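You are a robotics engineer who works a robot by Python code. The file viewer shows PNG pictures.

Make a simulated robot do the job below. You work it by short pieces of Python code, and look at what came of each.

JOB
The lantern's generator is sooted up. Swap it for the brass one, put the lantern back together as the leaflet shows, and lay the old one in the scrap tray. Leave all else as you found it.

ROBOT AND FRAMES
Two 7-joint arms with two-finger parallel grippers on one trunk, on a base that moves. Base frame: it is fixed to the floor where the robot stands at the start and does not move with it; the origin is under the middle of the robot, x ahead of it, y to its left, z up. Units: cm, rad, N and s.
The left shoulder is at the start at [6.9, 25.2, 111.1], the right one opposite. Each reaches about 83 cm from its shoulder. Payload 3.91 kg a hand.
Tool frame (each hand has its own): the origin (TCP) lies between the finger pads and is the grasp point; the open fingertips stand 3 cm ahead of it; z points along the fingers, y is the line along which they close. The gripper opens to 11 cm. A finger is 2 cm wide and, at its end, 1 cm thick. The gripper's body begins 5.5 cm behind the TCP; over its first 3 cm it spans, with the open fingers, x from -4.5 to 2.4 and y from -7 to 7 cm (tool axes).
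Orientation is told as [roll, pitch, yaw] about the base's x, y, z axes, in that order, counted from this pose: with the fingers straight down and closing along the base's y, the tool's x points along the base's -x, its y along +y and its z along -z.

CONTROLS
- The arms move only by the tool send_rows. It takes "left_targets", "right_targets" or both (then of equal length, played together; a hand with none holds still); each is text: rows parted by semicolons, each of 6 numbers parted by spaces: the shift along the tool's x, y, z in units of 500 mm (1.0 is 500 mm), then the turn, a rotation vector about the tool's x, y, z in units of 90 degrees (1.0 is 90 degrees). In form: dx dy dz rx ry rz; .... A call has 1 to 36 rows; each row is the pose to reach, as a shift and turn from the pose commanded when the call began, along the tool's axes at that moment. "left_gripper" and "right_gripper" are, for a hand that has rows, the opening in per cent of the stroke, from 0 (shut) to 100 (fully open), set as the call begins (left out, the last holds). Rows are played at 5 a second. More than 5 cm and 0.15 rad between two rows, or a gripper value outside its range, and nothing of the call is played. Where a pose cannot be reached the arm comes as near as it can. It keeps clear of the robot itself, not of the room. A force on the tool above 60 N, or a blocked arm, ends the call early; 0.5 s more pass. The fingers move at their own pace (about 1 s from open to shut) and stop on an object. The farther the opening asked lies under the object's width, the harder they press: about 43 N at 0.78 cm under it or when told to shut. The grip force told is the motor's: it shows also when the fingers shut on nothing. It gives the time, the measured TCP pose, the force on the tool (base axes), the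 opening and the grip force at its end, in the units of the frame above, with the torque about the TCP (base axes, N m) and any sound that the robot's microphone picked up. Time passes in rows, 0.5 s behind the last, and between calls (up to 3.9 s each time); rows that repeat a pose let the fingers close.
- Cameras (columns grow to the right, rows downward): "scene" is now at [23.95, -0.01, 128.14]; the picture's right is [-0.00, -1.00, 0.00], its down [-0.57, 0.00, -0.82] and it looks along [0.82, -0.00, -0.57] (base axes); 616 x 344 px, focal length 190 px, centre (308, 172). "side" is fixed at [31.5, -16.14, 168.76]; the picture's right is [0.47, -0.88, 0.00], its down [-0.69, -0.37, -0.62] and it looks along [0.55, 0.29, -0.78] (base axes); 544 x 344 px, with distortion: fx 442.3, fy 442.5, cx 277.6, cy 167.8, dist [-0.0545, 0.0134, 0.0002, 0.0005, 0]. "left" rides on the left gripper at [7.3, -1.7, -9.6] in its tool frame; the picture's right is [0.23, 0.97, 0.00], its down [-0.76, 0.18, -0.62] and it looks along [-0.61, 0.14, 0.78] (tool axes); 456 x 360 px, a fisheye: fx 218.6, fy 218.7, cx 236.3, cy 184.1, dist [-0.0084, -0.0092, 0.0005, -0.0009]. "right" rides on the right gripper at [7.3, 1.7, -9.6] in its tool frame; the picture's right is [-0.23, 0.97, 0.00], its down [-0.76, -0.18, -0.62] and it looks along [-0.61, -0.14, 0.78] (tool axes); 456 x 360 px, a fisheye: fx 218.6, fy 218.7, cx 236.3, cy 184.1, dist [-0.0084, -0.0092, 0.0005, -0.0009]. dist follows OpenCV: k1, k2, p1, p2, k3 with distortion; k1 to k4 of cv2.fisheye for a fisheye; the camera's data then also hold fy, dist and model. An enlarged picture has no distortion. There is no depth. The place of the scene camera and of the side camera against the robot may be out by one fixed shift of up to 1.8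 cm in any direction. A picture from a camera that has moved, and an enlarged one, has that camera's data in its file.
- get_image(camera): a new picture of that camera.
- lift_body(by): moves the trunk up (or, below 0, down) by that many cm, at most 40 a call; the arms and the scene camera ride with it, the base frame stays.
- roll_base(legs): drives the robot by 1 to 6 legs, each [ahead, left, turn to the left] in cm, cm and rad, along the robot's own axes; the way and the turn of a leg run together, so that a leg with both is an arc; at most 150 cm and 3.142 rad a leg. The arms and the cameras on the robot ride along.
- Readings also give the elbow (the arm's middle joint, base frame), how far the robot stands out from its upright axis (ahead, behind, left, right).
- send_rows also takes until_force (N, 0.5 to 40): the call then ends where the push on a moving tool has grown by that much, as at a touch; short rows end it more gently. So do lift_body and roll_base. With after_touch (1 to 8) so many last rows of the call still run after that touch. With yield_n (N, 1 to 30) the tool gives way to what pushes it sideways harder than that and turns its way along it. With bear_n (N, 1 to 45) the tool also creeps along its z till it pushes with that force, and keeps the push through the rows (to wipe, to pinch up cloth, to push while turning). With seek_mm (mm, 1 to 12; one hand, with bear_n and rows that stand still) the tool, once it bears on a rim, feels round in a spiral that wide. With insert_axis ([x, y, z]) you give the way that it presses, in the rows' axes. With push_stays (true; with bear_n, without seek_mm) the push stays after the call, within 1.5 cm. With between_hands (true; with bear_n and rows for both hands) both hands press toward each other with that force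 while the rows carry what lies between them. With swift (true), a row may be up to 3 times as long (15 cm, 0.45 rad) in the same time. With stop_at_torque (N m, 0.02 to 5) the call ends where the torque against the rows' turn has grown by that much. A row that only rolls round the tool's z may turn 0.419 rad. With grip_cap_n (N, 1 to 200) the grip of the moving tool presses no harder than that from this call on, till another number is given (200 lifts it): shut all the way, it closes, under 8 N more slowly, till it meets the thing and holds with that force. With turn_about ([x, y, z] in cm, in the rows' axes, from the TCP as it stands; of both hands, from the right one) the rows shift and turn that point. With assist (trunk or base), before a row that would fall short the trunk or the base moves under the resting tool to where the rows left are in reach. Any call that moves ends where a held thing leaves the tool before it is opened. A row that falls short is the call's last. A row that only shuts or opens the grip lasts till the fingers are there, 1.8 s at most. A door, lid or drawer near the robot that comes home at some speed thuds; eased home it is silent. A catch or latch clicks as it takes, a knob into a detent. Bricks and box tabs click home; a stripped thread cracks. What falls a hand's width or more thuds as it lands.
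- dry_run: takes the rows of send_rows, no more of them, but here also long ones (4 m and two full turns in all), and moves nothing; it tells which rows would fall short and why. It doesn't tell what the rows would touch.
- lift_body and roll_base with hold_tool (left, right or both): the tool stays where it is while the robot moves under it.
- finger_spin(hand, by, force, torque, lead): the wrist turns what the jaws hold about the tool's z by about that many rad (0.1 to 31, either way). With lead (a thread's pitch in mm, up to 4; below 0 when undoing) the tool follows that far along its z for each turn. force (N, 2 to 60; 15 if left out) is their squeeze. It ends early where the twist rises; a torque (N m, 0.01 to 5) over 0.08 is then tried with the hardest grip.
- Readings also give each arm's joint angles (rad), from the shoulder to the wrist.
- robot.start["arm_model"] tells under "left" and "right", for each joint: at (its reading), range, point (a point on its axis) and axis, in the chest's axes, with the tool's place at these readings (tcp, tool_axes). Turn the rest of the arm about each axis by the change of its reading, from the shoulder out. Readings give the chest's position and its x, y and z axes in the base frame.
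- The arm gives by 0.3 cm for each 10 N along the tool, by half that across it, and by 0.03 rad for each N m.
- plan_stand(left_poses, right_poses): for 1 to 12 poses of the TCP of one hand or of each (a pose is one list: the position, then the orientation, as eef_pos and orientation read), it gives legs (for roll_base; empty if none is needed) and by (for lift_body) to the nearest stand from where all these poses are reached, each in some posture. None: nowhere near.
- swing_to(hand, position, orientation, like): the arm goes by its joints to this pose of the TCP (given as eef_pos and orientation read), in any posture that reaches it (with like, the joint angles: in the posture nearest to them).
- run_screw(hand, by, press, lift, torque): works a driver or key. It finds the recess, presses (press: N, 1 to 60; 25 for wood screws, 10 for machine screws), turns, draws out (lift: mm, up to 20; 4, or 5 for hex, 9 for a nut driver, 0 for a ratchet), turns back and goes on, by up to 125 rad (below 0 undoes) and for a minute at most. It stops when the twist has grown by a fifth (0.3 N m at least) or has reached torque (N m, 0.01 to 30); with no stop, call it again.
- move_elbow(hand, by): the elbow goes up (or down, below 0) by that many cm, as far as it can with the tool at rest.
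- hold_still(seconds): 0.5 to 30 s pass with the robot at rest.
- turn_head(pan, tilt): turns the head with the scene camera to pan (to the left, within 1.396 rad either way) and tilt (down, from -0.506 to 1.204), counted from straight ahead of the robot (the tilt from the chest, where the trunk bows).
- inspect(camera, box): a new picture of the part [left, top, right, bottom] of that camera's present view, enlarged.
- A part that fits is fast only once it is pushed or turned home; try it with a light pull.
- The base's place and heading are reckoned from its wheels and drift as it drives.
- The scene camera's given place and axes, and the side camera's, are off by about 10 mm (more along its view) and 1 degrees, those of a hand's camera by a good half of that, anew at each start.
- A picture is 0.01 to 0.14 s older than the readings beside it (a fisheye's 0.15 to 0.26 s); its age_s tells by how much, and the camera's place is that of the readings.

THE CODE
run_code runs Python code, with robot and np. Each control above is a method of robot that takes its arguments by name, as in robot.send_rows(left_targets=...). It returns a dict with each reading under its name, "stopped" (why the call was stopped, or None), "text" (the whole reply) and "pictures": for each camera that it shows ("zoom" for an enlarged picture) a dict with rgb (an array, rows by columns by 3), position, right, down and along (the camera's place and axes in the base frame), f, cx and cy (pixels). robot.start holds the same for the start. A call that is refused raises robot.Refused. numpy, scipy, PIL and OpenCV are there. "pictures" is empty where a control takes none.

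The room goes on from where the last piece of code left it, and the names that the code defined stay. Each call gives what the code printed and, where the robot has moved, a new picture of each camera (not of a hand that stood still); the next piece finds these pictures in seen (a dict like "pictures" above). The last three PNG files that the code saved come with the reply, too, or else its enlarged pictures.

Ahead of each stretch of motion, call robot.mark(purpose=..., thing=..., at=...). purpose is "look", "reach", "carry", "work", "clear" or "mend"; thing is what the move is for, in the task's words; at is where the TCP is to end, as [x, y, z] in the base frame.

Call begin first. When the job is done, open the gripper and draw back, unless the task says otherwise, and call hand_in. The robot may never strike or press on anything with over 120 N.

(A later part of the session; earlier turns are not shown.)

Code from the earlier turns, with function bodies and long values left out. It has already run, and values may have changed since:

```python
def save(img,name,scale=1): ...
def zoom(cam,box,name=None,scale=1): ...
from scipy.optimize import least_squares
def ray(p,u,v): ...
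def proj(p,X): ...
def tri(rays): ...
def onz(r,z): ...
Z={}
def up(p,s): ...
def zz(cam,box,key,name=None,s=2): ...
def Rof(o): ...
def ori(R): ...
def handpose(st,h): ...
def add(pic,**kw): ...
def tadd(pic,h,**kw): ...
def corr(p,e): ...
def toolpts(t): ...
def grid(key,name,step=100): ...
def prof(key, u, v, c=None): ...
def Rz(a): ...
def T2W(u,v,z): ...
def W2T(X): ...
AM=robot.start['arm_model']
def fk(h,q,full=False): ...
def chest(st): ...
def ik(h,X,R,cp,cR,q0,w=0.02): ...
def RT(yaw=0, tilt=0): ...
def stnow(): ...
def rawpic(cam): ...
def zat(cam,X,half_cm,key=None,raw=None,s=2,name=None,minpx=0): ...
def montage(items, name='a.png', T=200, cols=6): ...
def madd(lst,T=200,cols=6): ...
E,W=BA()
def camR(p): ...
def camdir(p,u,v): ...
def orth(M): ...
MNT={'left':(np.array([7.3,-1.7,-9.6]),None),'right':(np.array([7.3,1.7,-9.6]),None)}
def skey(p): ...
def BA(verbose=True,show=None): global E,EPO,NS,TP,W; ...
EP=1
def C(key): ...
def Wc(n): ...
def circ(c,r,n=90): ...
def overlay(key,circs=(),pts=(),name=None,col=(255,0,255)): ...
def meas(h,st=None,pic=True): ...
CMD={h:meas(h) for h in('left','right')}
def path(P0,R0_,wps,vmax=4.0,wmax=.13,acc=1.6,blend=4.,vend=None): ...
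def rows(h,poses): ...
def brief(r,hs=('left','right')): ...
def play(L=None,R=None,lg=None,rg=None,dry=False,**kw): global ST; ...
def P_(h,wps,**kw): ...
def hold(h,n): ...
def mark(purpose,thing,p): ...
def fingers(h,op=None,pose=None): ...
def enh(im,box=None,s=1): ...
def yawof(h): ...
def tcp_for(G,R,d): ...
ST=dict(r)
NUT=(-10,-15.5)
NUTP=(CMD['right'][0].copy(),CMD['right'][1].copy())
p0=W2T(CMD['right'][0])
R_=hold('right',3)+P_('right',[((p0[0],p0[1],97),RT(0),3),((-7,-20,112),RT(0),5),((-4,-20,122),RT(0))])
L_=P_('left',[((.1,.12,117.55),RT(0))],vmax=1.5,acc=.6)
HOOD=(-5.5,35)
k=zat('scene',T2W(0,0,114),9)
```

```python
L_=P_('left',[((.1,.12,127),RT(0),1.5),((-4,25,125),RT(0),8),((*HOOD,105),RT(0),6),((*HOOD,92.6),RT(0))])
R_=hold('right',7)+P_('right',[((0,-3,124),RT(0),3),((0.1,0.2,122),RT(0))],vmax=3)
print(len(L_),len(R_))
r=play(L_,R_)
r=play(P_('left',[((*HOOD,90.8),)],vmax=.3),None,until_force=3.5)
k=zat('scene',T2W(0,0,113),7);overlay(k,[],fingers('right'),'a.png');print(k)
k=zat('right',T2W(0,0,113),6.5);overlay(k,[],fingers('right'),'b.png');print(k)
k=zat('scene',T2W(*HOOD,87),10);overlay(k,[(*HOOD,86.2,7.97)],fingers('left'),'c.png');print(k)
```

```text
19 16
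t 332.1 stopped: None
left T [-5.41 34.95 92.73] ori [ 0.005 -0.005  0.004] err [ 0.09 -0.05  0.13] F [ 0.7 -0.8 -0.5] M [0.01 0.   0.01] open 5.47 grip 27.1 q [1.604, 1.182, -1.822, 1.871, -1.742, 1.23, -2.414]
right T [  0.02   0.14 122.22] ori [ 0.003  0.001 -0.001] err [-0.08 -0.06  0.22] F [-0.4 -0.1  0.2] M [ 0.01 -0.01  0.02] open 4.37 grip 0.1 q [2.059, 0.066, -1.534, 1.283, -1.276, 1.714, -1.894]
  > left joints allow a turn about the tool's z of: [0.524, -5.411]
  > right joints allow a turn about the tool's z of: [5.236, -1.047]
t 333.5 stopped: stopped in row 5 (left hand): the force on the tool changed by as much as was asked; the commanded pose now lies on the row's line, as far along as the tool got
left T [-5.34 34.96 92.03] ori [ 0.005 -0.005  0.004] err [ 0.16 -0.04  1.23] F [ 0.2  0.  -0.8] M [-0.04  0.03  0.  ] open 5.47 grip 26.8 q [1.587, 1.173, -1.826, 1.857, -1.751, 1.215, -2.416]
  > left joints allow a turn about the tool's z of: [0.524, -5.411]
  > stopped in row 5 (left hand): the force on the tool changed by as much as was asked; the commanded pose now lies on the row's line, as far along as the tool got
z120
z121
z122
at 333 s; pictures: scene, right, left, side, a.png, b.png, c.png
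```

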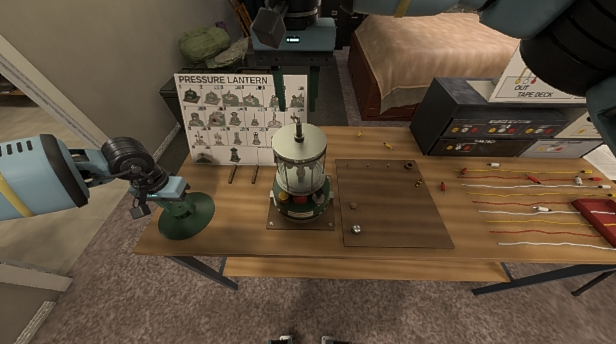

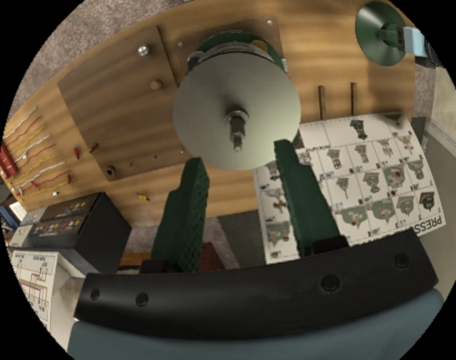

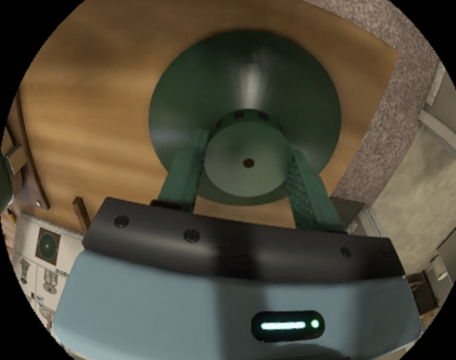

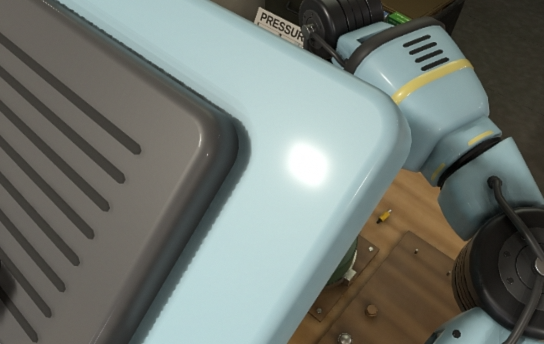

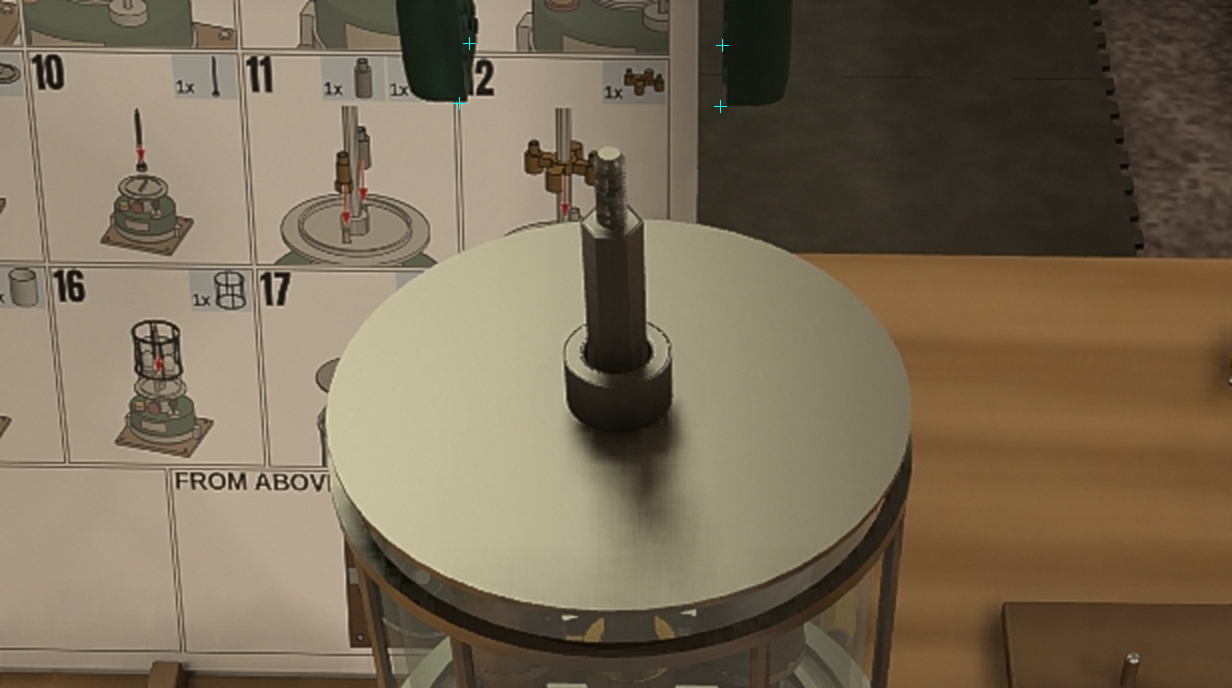

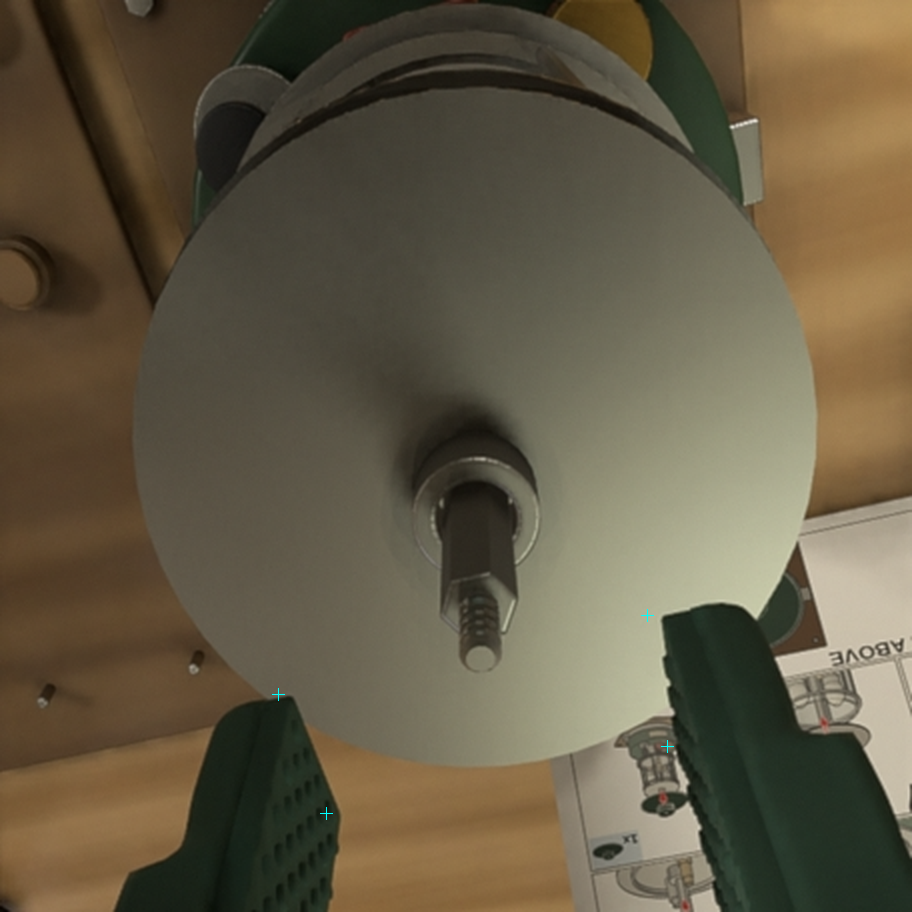

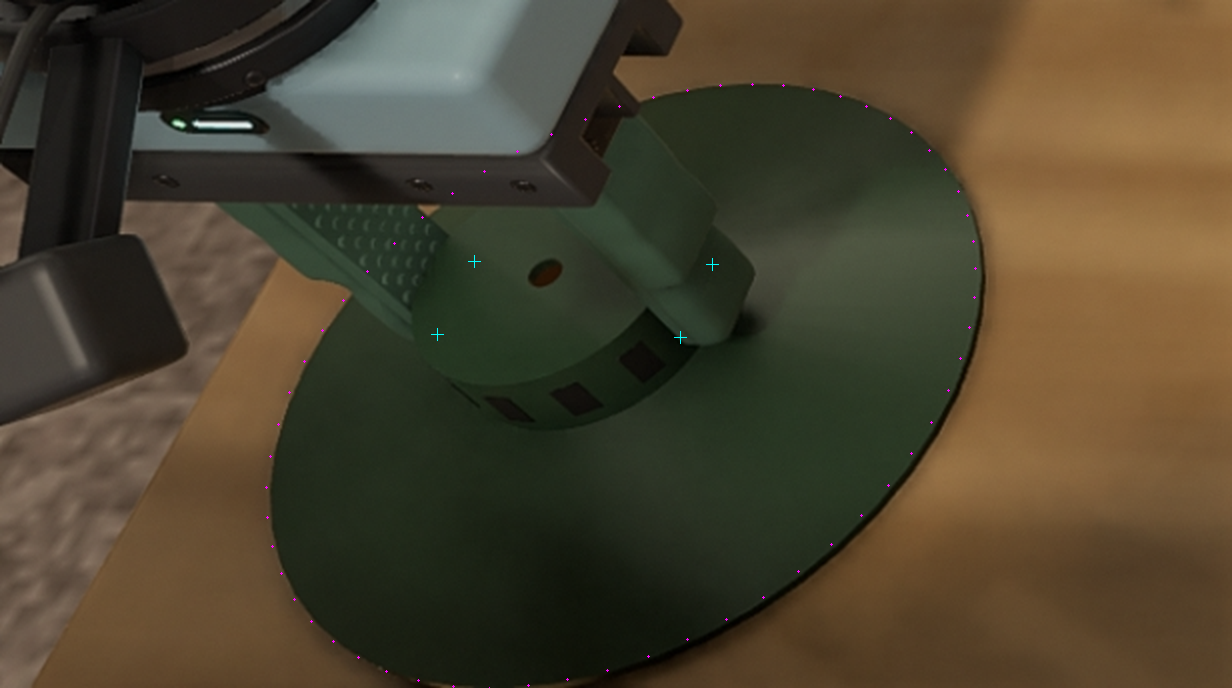

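```python
def fitcirc(obs,x0,fix={}):
    # obs: list of (key,[(u,v),...]); x=(u,v,z,r) in table frame
    free=[i for i in range(4) if i not in fix]
    def full(y):
        x=np.array(x0,float);x[free]=y
        for i,v in fix.items():x[i]=v
        return x
    def f(y):
        x=full(y);o=[]
        for k,P in obs:
            c=proj(C(k),circ(T2W(*x[:3]),x[3],720))
            for p in P:
                d=c-np.array(p);i=np.argmin((d**2).sum(1));t=c[(i+1)%720]-c[i-1];t/=np.linalg.norm(t);o.append(d[i,0]*t[1]-d[i,1]*t[0])
        return o
    s=least_squares(f,np.array(x0,float)[free],diff_step=None,x_scale=1,jac='3-point');return full(s.x),np.round(s.fun,1)
print('disc',fitcirc([('z120',[(328,425),(911,415),(620,610),(470,580),(780,577),(680,222),(430,266),(830,281)]),('z121',[(133,430),(817,445),(470,86),(475,767),(240,177),(700,160),(240,662)])],(0,0,112,5.6)))
print('hub',fitcirc([('z120',[(564,353),(672,353),(618,388),(650,323)]),('z121',[(413,515),(540,515),(476,457)])],(0,0,113,1)))
print('tip',W2T(tri([ray(C('z120'),609,153),ray(C('z121'),480,658)])[0]),tri([ray(C('z120'),609,153),ray(C('z121'),480,658)])[1])
print('guard ring top outer',fitcirc([('l_side1',[(148,553),(290,571),(450,611),(628,677)])],(0,0,110.5,6.1),{0:0,1:0}))
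print('guard ring bottom outer',fitcirc([('l_side1',[(153,538),(290,547),(450,584),(585,632),(630,662)])],(0,0,110.1,6.1),{0:0,1:0}))
im=overlay('l_side1',[(0,0,110.7,6.1),(0,0,110.3,6.1),(0,0,112.1,5.45)],[T2W(5.9*np.cos(a),5.9*np.sin(a),z) for a in np.radians([90,150,210]) for z in(110,106)],'a.png')
im=overlay('z120',[(0,0,110.7,6.1),(0,0,110.3,6.1),(0,0,112.1,5.45)],[T2W(5.9*np.cos(a),5.9*np.sin(a),z) for a in np.radians([90,150,210,270]) for z in(110,106)],'b.png')
```

```text
disc (array([  0.083,   0.193, 111.534,   5.975]), array([-11.5,   9.8,  -0.8, -10. ,   5.8,   1.7,  -1.7,   1.1,  -3.6,   5.1,  -0.9,   2.2,  -1.4,   9.2, -10.1]))
hub (array([  0.355,   0.121, 112.471,   1.136]), array([-7.9,  3.8, -2.2,  2.6, -6.1,  3.6,  5.5]))
tip [  0.294   0.113 117.194] [0.12, 0.12]
guard ring top outer (array([  0.   ,   0.   , 110.482,   6.155]), array([ 0.9,  0.6, -1.3, -0.3]))
guard ring bottom outer (array([  0.   ,   0.   , 110.127,   6.055]), array([-1.5,  1.4,  1.6, -1.9,  1.1]))
at 333 s; pictures: a.png, b.png
```

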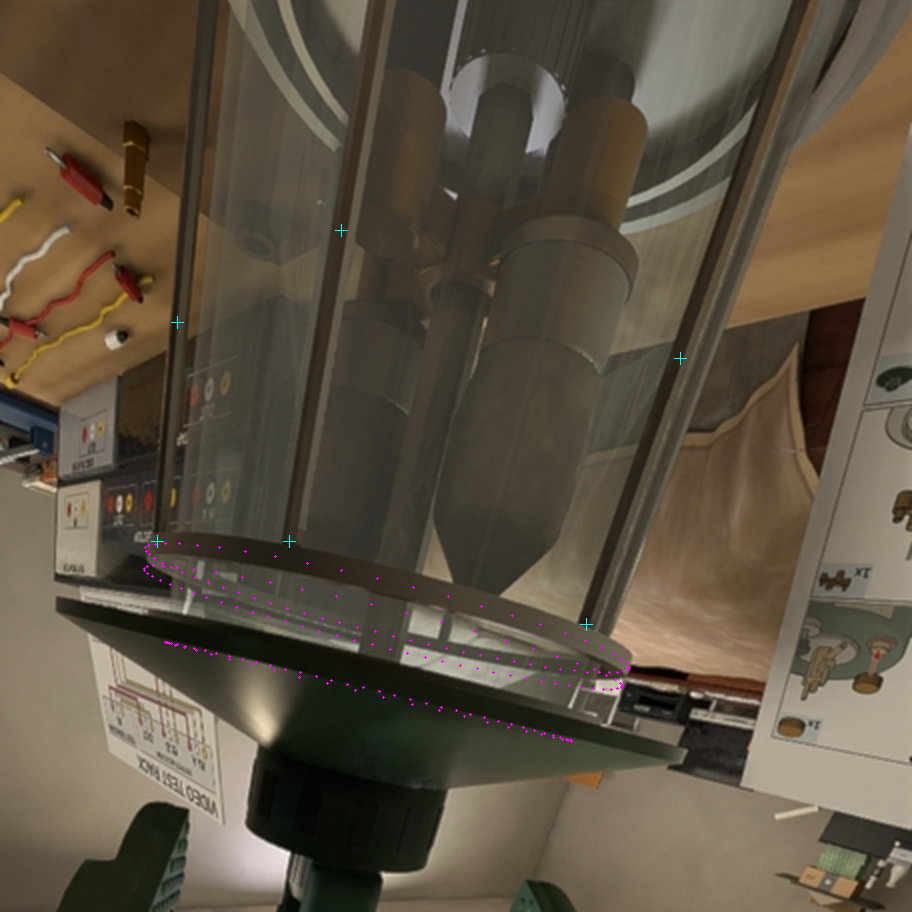

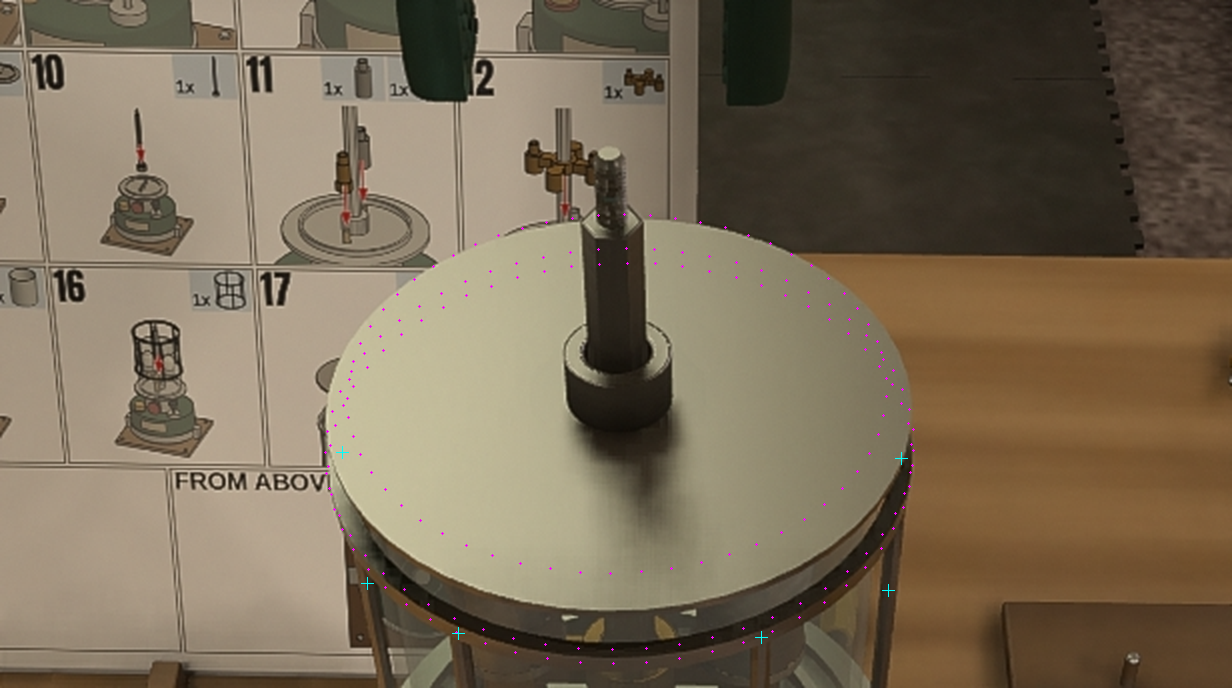

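```python
HOODQ=(CMD['left'][0].copy(),CMD['left'][1].copy());print(W2T(HOODQ[0]))
CMD['right']=meas('right');print(W2T(CMD['right'][0]))
p0=W2T(CMD['left'][0])
mark('reach',"lantern's heat plate",(.13,.22,115.15))
L_=hold('left',3)+P_('left',[((p0[0],p0[1],99),RT(0),3),((-8,26,112),RT(-.75,.8))],vmax=3.5)
R_=P_('right',[((.13,.22,115.15),RT(0))],vmax=1.6,acc=.6)
r=play(L_,R_,lg=72,rg=36)
k=zat('scene',T2W(0,0,113),4);overlay(k,[],fingers('right'),'a.png');print(k)
k=zat('right',T2W(0,0,113),3);overlay(k,[],fingers('right'),'b.png');print(k)
```

```text
[-5.338 35.015 91.971]
[  0.077   0.261 122.13 ]
t 340.1 stopped: None
left T [ -7.83  25.97 111.88] ori [-0.005 -0.777 -0.715] err [ 0.17 -0.03 -0.12] F [0.1 0.5 0. ] M [ 0.   -0.01 -0.01] open 7.86 grip 0.0 q [2.655, 1.515, -2.581, 2.356, -1.665, 0.733, -3.002]
right T [  0.08   0.05 115.15] ori [ 0.003  0.001 -0.001] err [-0.05 -0.17  0.  ] F [-0.9 -0.3 -0.7] M [ 0.   -0.01  0.02] open 3.96 grip 0.1 q [1.888, 0.084, -1.602, 1.339, -1.374, 1.6, -1.885]
  > left joints allow a turn about the tool's z of: [0.0, -6.109]
  > right joints allow a turn about the tool's z of: [5.236, -1.047]
z123
z124
at 340 s; pictures: scene, right, left, side, a.png, b.png
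```

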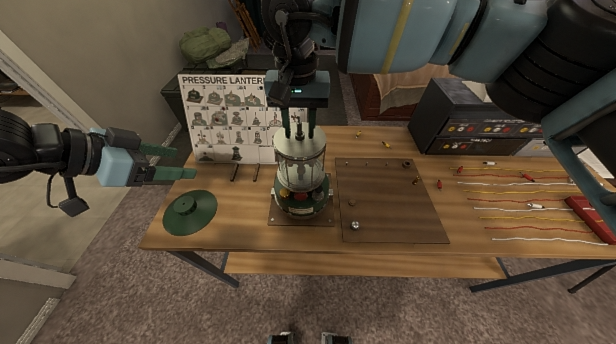

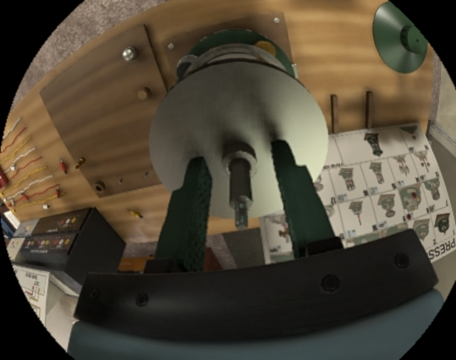

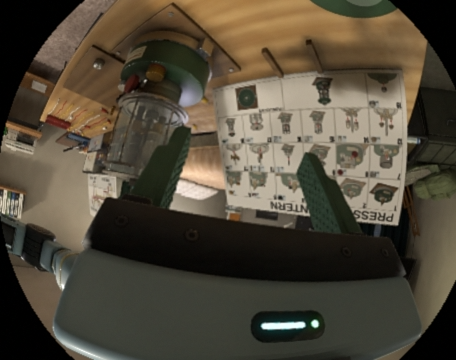

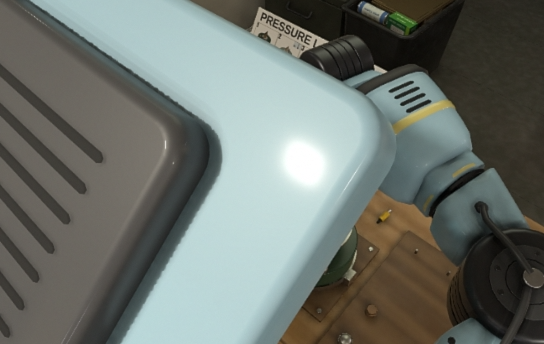

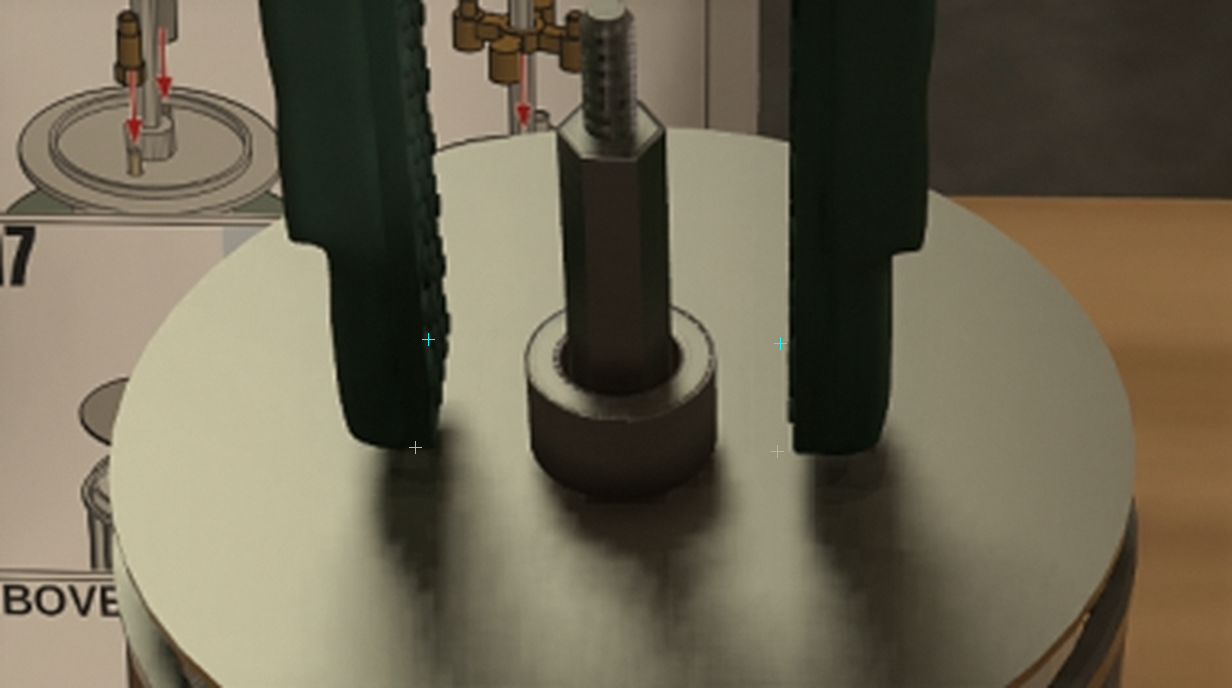

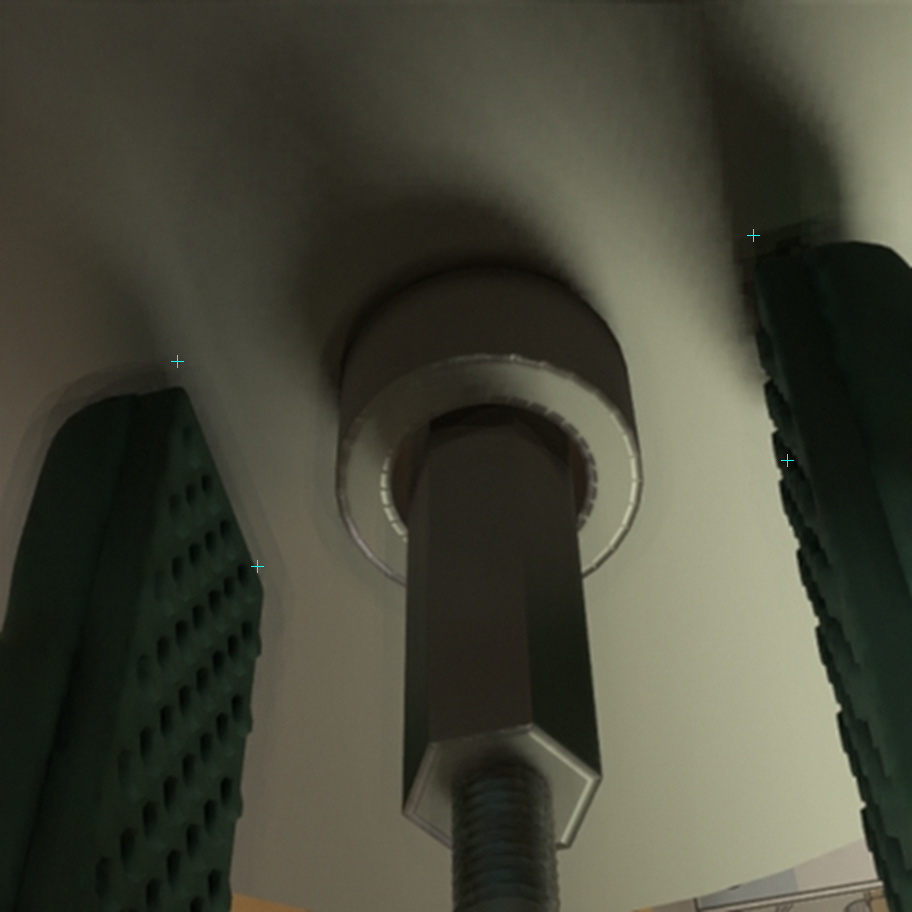

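```python
r=play(None,hold('right',4),rg=0,grip_cap_n=25)
SHP=(CMD['right'][0].copy(),CMD['right'][1].copy());SHm=meas('right');print(W2T(SHm[0]))
SHK=zat('right',T2W(0,0,113),3)
SH=(6.3,-23.3)
mark('carry',"lantern's heat plate (park it on the board)",(*SH,90))
r=play(None,P_('right',[((.13,.22,117.5),RT(0))],vmax=.5,acc=.3),until_force=15)
def RT2(yaw,tilt): return RT(yaw,tilt)@Rz(np.pi)
cp,cR=chest(ST);print(cp)
def iks(h,p,R,n=12):
    rg=np.array(AM[h]['range']);rs=np.random.RandomState(0);out=[]
    for i in range(n):
        q,e,m=ik(h,T2W(*p),R,cp,cR,rs.uniform(rg[:,0],rg[:,1]))
        if e<.05 and not any(np.abs(q-o).max()<.3 for o in out): out.append(q)
    return out
for nm,R in(('top,-1.57',RT2(-1.571,1.2)),('under,-1.57',RT(-1.571,1.2)),('under,-.52',RT(-.524,1.1))):
    for G in((0,0,108),(0,0,128),(-6,19,95)):
        print(nm,G,[q.round(2).tolist() for q in iks('left',tcp_for(G,R,5.2),R,8)])
```

```text
t 341.7 stopped: None
right T [  0.04   0.04 115.15] ori [ 0.003  0.    -0.   ] err [-0.09 -0.18  0.  ] F [-0.3 -0.4 -0.6] M [-0.    0.01  0.  ] open 2.12 grip 22.7 q [1.936, 0.091, -1.609, 1.361, -1.353, 1.595, -1.871]
  > right joints allow a turn about the tool's z of: [5.236, -1.047]
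[  0.127   0.129 115.224]
t 343.2 stopped: None
right T [  0.02   0.11 117.56] ori [ 0.003 -0.002 -0.   ] err [-0.11 -0.11  0.06] F [ 2.1 -0.7 -1.3] M [-0.01 -0.05 -0.02] open 2.12 grip 22.8 q [1.967, 0.086, -1.585, 1.34, -1.33, 1.632, -1.878]
  > right joints allow a turn about the tool's z of: [5.236, -1.047]
[ 26.42   6.84 125.91]
top,-1.57 (0, 0, 108) [[1.15, 0.79, -1.07, 1.77, -1.01, 0.88, -1.01], [0.97, 0.68, -0.79, 1.77, 1.94, -1.04, 2.23]]
top,-1.57 (0, 0, 128) [[1.62, 0.78, -1.1, 1.74, -0.86, 0.99, -0.7], [1.53, 0.74, -0.96, 1.74, 2.19, -1.06, 2.5]]
top,-1.57 (-6, 19, 95) [[0.67, 1.11, -0.86, 1.63, -0.73, 1.11, -1.65], [0.39, 0.87, -0.32, 1.63, 2.08, -1.35, 1.69], [1.89, 0.02, 2.55, 1.63, -1.67, -1.79, 0.08]]
under,-1.57 (0, 0, 108) [[2.11, 0.65, -2.41, 1.76, -2.68, -0.64, -2.13], [1.44, 0.85, -1.46, 1.76, -0.7, 0.71, 1.93], [0.88, 0.6, -0.64, 1.76, 1.83, -1.16, -0.87]]
under,-1.57 (0, 0, 128) [[1.95, 0.84, -1.56, 1.74, -0.5, 0.83, 2.19], [1.33, 0.59, -0.64, 1.74, 1.96, -1.26, -0.52], [-0.57, 2.53, 0.67, 1.74, -2.68, -0.82, -1.71]]
under,-1.57 (-6, 19, 95) [[0.86, 1.16, -1.12, 1.63, -0.59, 1.05, 1.4], [0.38, 0.84, -0.29, 1.63, 2.05, -1.38, -1.44], [-1.11, 2.33, 0.24, 1.63, -2.58, -1.04, -2.61]]
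under,-.52 (0, 0, 108) [[1.15, 0.68, -1.25, 2.4, 0.27, -1.28, 1.08]]
under,-.52 (0, 0, 128) [[-0.63, 2.47, 1.23, 2.32, -2.14, 0.9, -1.63], [-0.64, 2.47, 1.24, 2.32, 1.0, -0.91, 1.51], [2.07, 0.71, -1.44, 2.32, -2.16, 1.21, -1.86], [1.97, 0.7, -1.34, 2.32, 0.97, -1.28, 1.24]]
under,-.52 (-6, 19, 95) [[-0.22, 0.98, -0.19, 2.4, -2.77, 0.56, -2.7], [0.14, 1.3, -0.7, 2.4, -0.15, -0.51, 1.18]]
at 343 s; pictures: scene, right, side, 293_zoom.png
```

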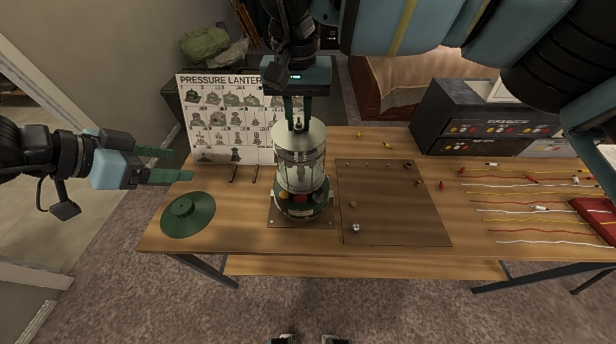

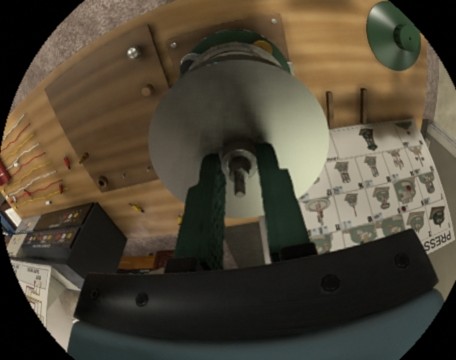

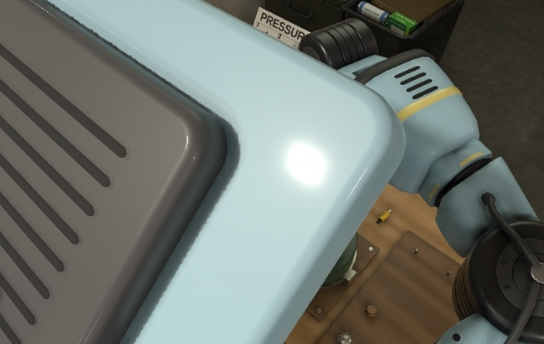

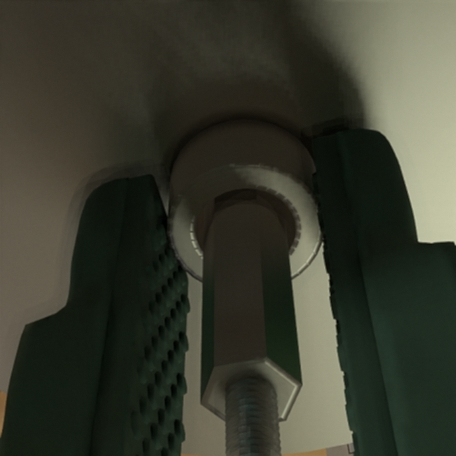

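```python
R_=P_('right',[((.13,.22,124),RT(0),1.2),((2,-19,122),RT(0),6),((*SH,105),RT(0),6),((*SH,90.9),RT(0))])
r=play(None,R_)
r=play(None,P_('right',[((*SH,89.4),)],vmax=.3),until_force=3.5)
SHQ=(CMD['right'][0].copy(),CMD['right'][1].copy());print(W2T(SHQ[0]))
RG=RT2(-1.571,1.2);cp,cR=chest(ST)
GPRE=tcp_for((0,7.6,107.7),RG,3)
qg,e,m=ik('left',T2W(*GPRE),RG,cp,cR,np.array([1.15,.79,-1.07,1.77,-1,.88,-1]));print(qg,e)
def jpath(h,q1,n=8):
    q0=np.array(ST[h+'_joint angles'])
    for t in np.linspace(0,1,n):
        X,R,P,A=fk(h,q0+t*(q1-q0),True);X=cp+cR@X;R=cR@R
        print('tcp',W2T(X).round(1),'tip',W2T(X+3*R[:,2]).round(1),'cam',W2T(X+R@MNT[h][0]).round(1),'elb',W2T(cp+cR@P[3]).round(1))
jpath('left',qg)
k=zat('scene',T2W(0,0,107),8);overlay(k,[],[],'a.png');print(k)
```

```text
t 347.1 stopped: None
right T [  6.25 -23.34  90.9 ] ori [-0.001 -0.002  0.001] err [-0.05 -0.04  0.  ] F [-0.2 -0.8 -1.2] M [-0.02 -0.04  0.01] open 2.12 grip 22.9 q [1.543, 0.555, -1.775, 1.384, -1.669, 1.253, -2.281]
  > right joints allow a turn about the tool's z of: [5.236, -0.698]
t 348.3 stopped: stopped in row 4 (right hand): the force on the tool changed by as much as was asked; the commanded pose now lies on the row's line, as far along as the tool got
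right T [  6.26 -23.2   90.5 ] ori [-0.001  0.     0.001] err [-0.04  0.1   1.1 ] F [ 0.5 -0.6  0.6] M [0. 0. 0.] open 2.12 grip 22.6 q [1.534, 0.552, -1.777, 1.374, -1.672, 1.248, -2.285]
  > right joints allow a turn about the tool's z of: [5.236, -0.698]
  > stopped in row 4 (right hand): the force on the tool changed by as much as was asked; the commanded pose now lies on the row's line, as far along as the tool got
[  6.322 -23.24   90.568]
[ 1.115  0.895 -1.045  1.737 -0.891  0.948 -1.161] 7.527364069613975e-05
tcp [ -7.8  26.1 112. ] tip [ -6.3  24.6 109.8] cam [-17.9  32.7 113.7] elb [-41.1  55.2 126.3]
tcp [ -6.3  26.4 111.6] tip [ -4.9  25.1 109.3] cam [-17.   31.1 114.9] elb [-38.7  54.8 128.2]
tcp [ -4.7  25.2 111.2] tip [ -3.5  23.8 108.8] cam [-15.3  28.2 116.4] elb [-35.5  54.  129. ]
tcp [ -3.2  22.6 110.7] tip [ -2.3  21.  108.3] cam [-12.9  24.5 117.9] elb [-32.1  52.9 128.4]
tcp [ -2.1  19.1 110.1] tip [ -1.5  17.3 107.8] cam [ -9.9  20.8 119.3] elb [-28.9  51.5 126.4]
tcp [ -1.3  15.5 109.6] tip [ -1.   13.3 107.6] cam [ -6.5  17.8 120.4] elb [-26.4  50.  123.1]
tcp [ -0.7  12.3 109.2] tip [ -0.6   9.8 107.6] cam [ -2.5  16.3 120.6] elb [-24.9  48.2 118.8]
tcp [  0.   10.4 108.8] tip [  0.    7.6 107.7] cam [  1.7  16.7 119.1] elb [-24.8  46.4 113.9]
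z126
at 348 s; pictures: scene, right, side, a.png
```

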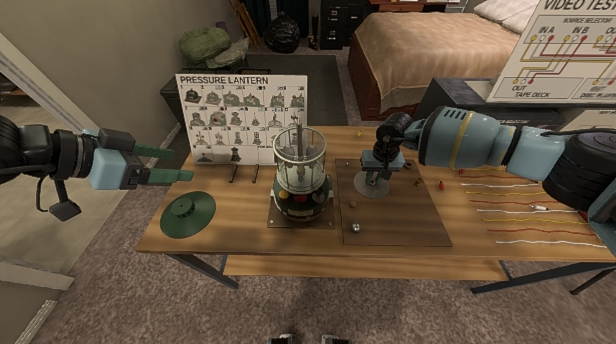

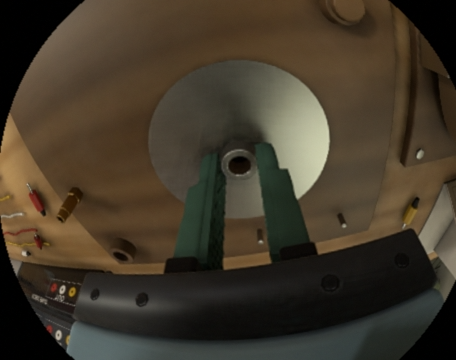

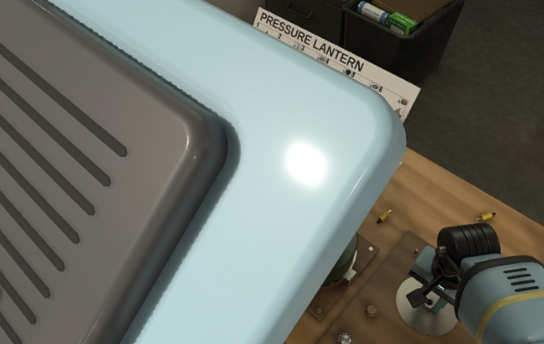

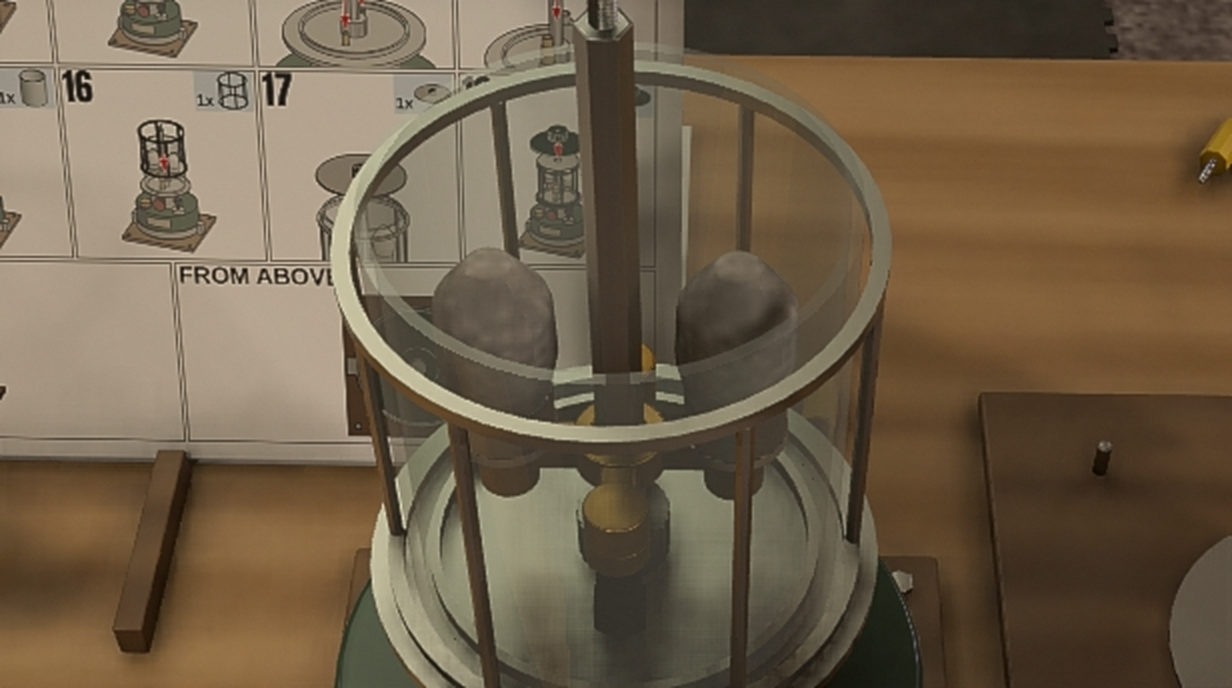

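```python
GK1=zat('right',Wc('gen')-[0,0,1.7],3,name='b.png');GK2=zat('scene',Wc('gen')-[0,0,1.7],3,name='c.png');print(GK1,GK2)
p0=W2T(CMD['right'][0])
mark('clear',"lantern's heat plate",(-1,-18,120))
r=play(None,hold('right',3)+P_('right',[((p0[0],p0[1],98),RT(0),4),((-1,-18,120),RT(0))]),rg=36)
mark('reach',"lantern's wire guard",tcp_for((0,2,107.7),RG,3))
r=robot.swing_to(hand='left',position=[float(x) for x in T2W(*GPRE)],orientation=[float(x) for x in ori(RG)],like=[float(x) for x in qg]);ST=dict(r);CMD['left']=(T2W(*GPRE),RG);brief(r,['left'])
```

```text
z127 z128
t 351.6 stopped: None
right T [ -1.14 -18.3  120.  ] ori [-0.001  0.     0.001] err [-0.14 -0.3   0.  ] F [0.5 0.1 0.1] M [0.02 0.   0.  ] open 3.91 grip 0.0 q [1.995, 0.593, -1.55, 1.71, -1.314, 1.714, -2.002]
  > right joints allow a turn about the tool's z of: [5.411, -1.047]
t 355.7 stopped: None
left T [ -0.01  10.44 108.78] ori [-0.006  1.199  1.561] err [-0.01  0.04 -0.01] F [-0.3 -0.7 -0.1] M [0. 0. 0.] open 7.86 grip 0.2 q [1.122, 0.894, -1.052, 1.731, -0.885, 0.953, -1.169]
at 356 s; pictures: scene, right, left, side, b.png, c.png
```

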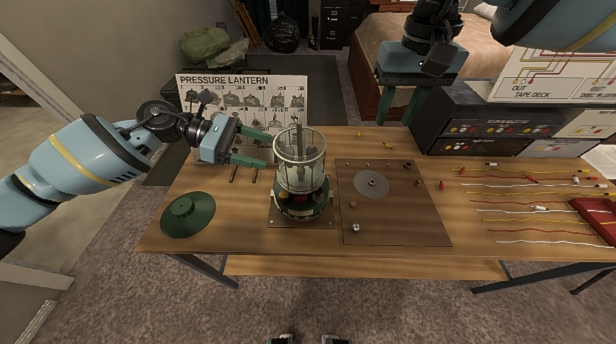

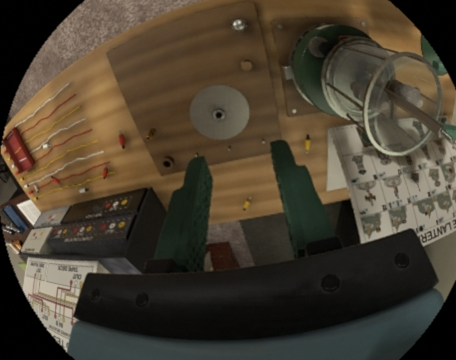

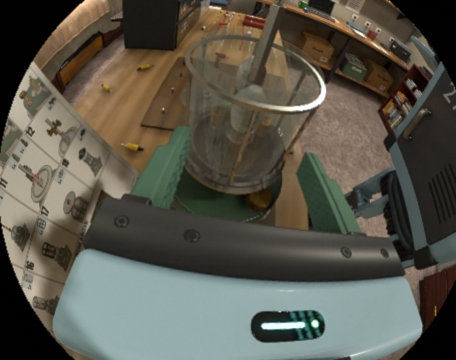

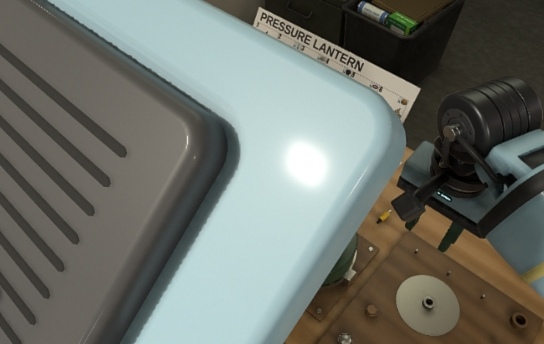

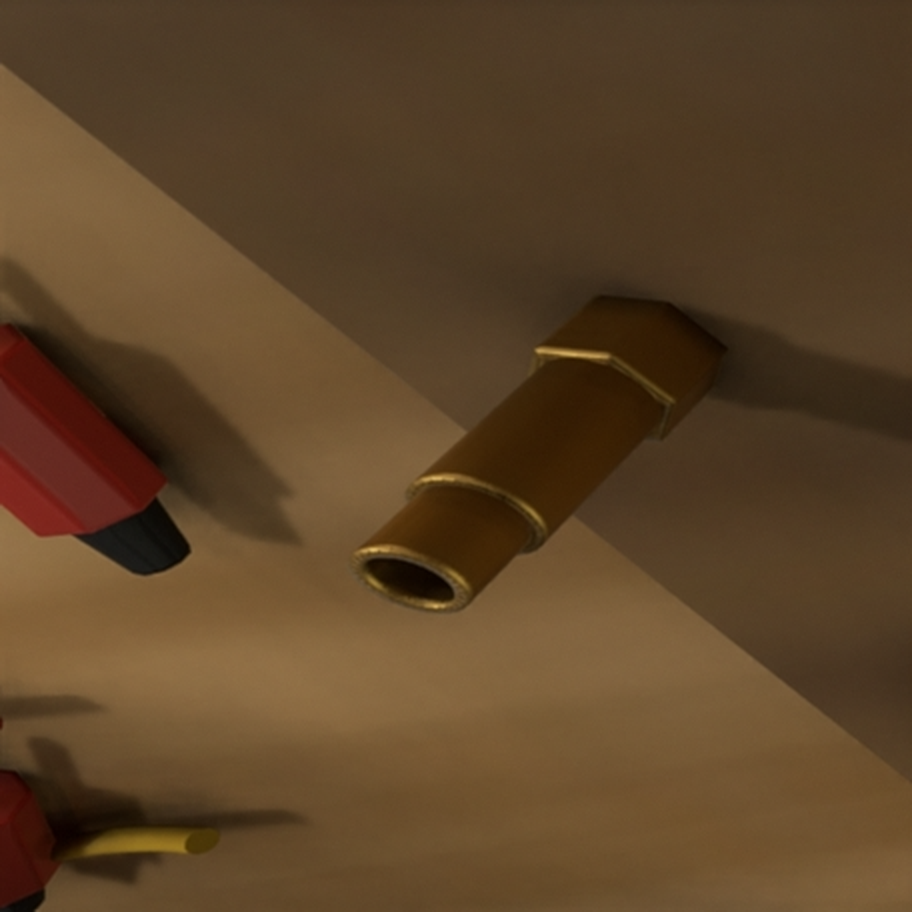

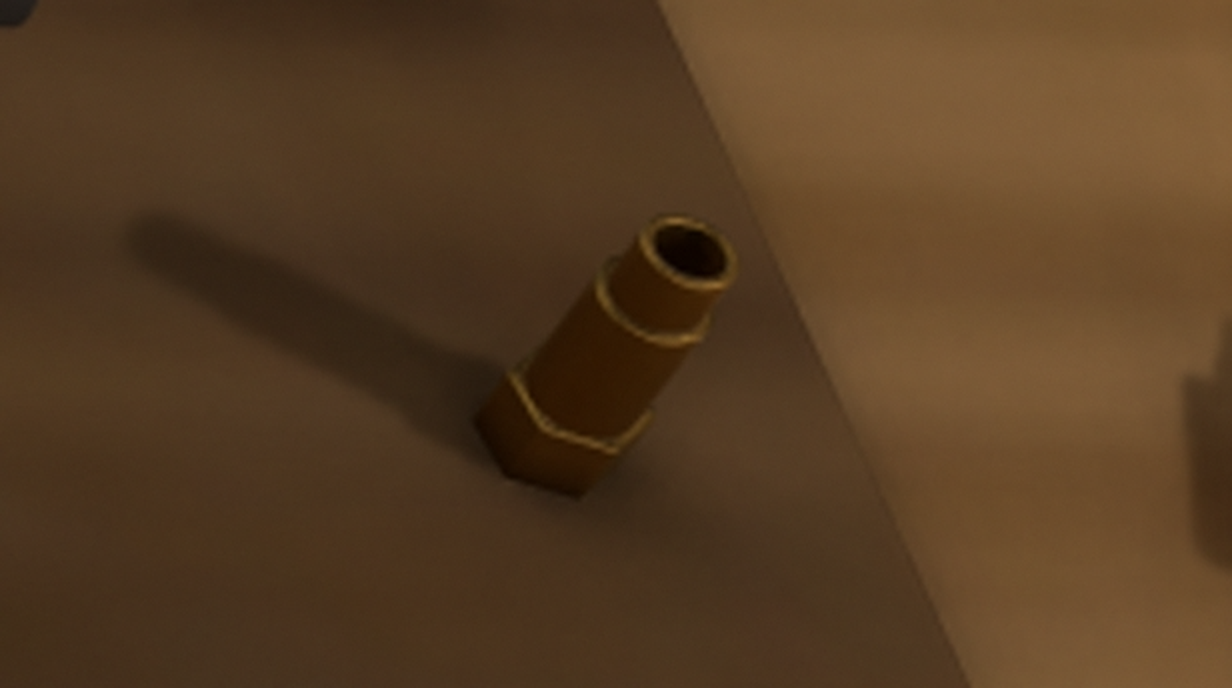

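```python
BARS=[T2W(5.9*np.cos(a),5.9*np.sin(a),z) for a in np.radians([30,90,150,210,270,330]) for z in(110.1,100)]
GC=[(0,0,110.5,6.12),(0,0,111.5,5.45),(0,0,99.5,6.6)]
p=zz('left',[172,20,340,200],'g_l');p['st']=stnow();p['ep']=EP;overlay('g_l',GC,BARS+fingers('left'),'a.png')
k=zat('scene',T2W(0,1,106),10);overlay(k,GC,BARS+fingers('left'),'b.png');print(k)
k=zat('right',T2W(0,0,106),8);overlay(k,GC,BARS+fingers('left'),'c.png');print(k)
print(W2T(meas('left')[0]))
```

```text
z129
z130
[ -0.042  10.426 108.767]
at 356 s; pictures: a.png, b.png, c.png
```

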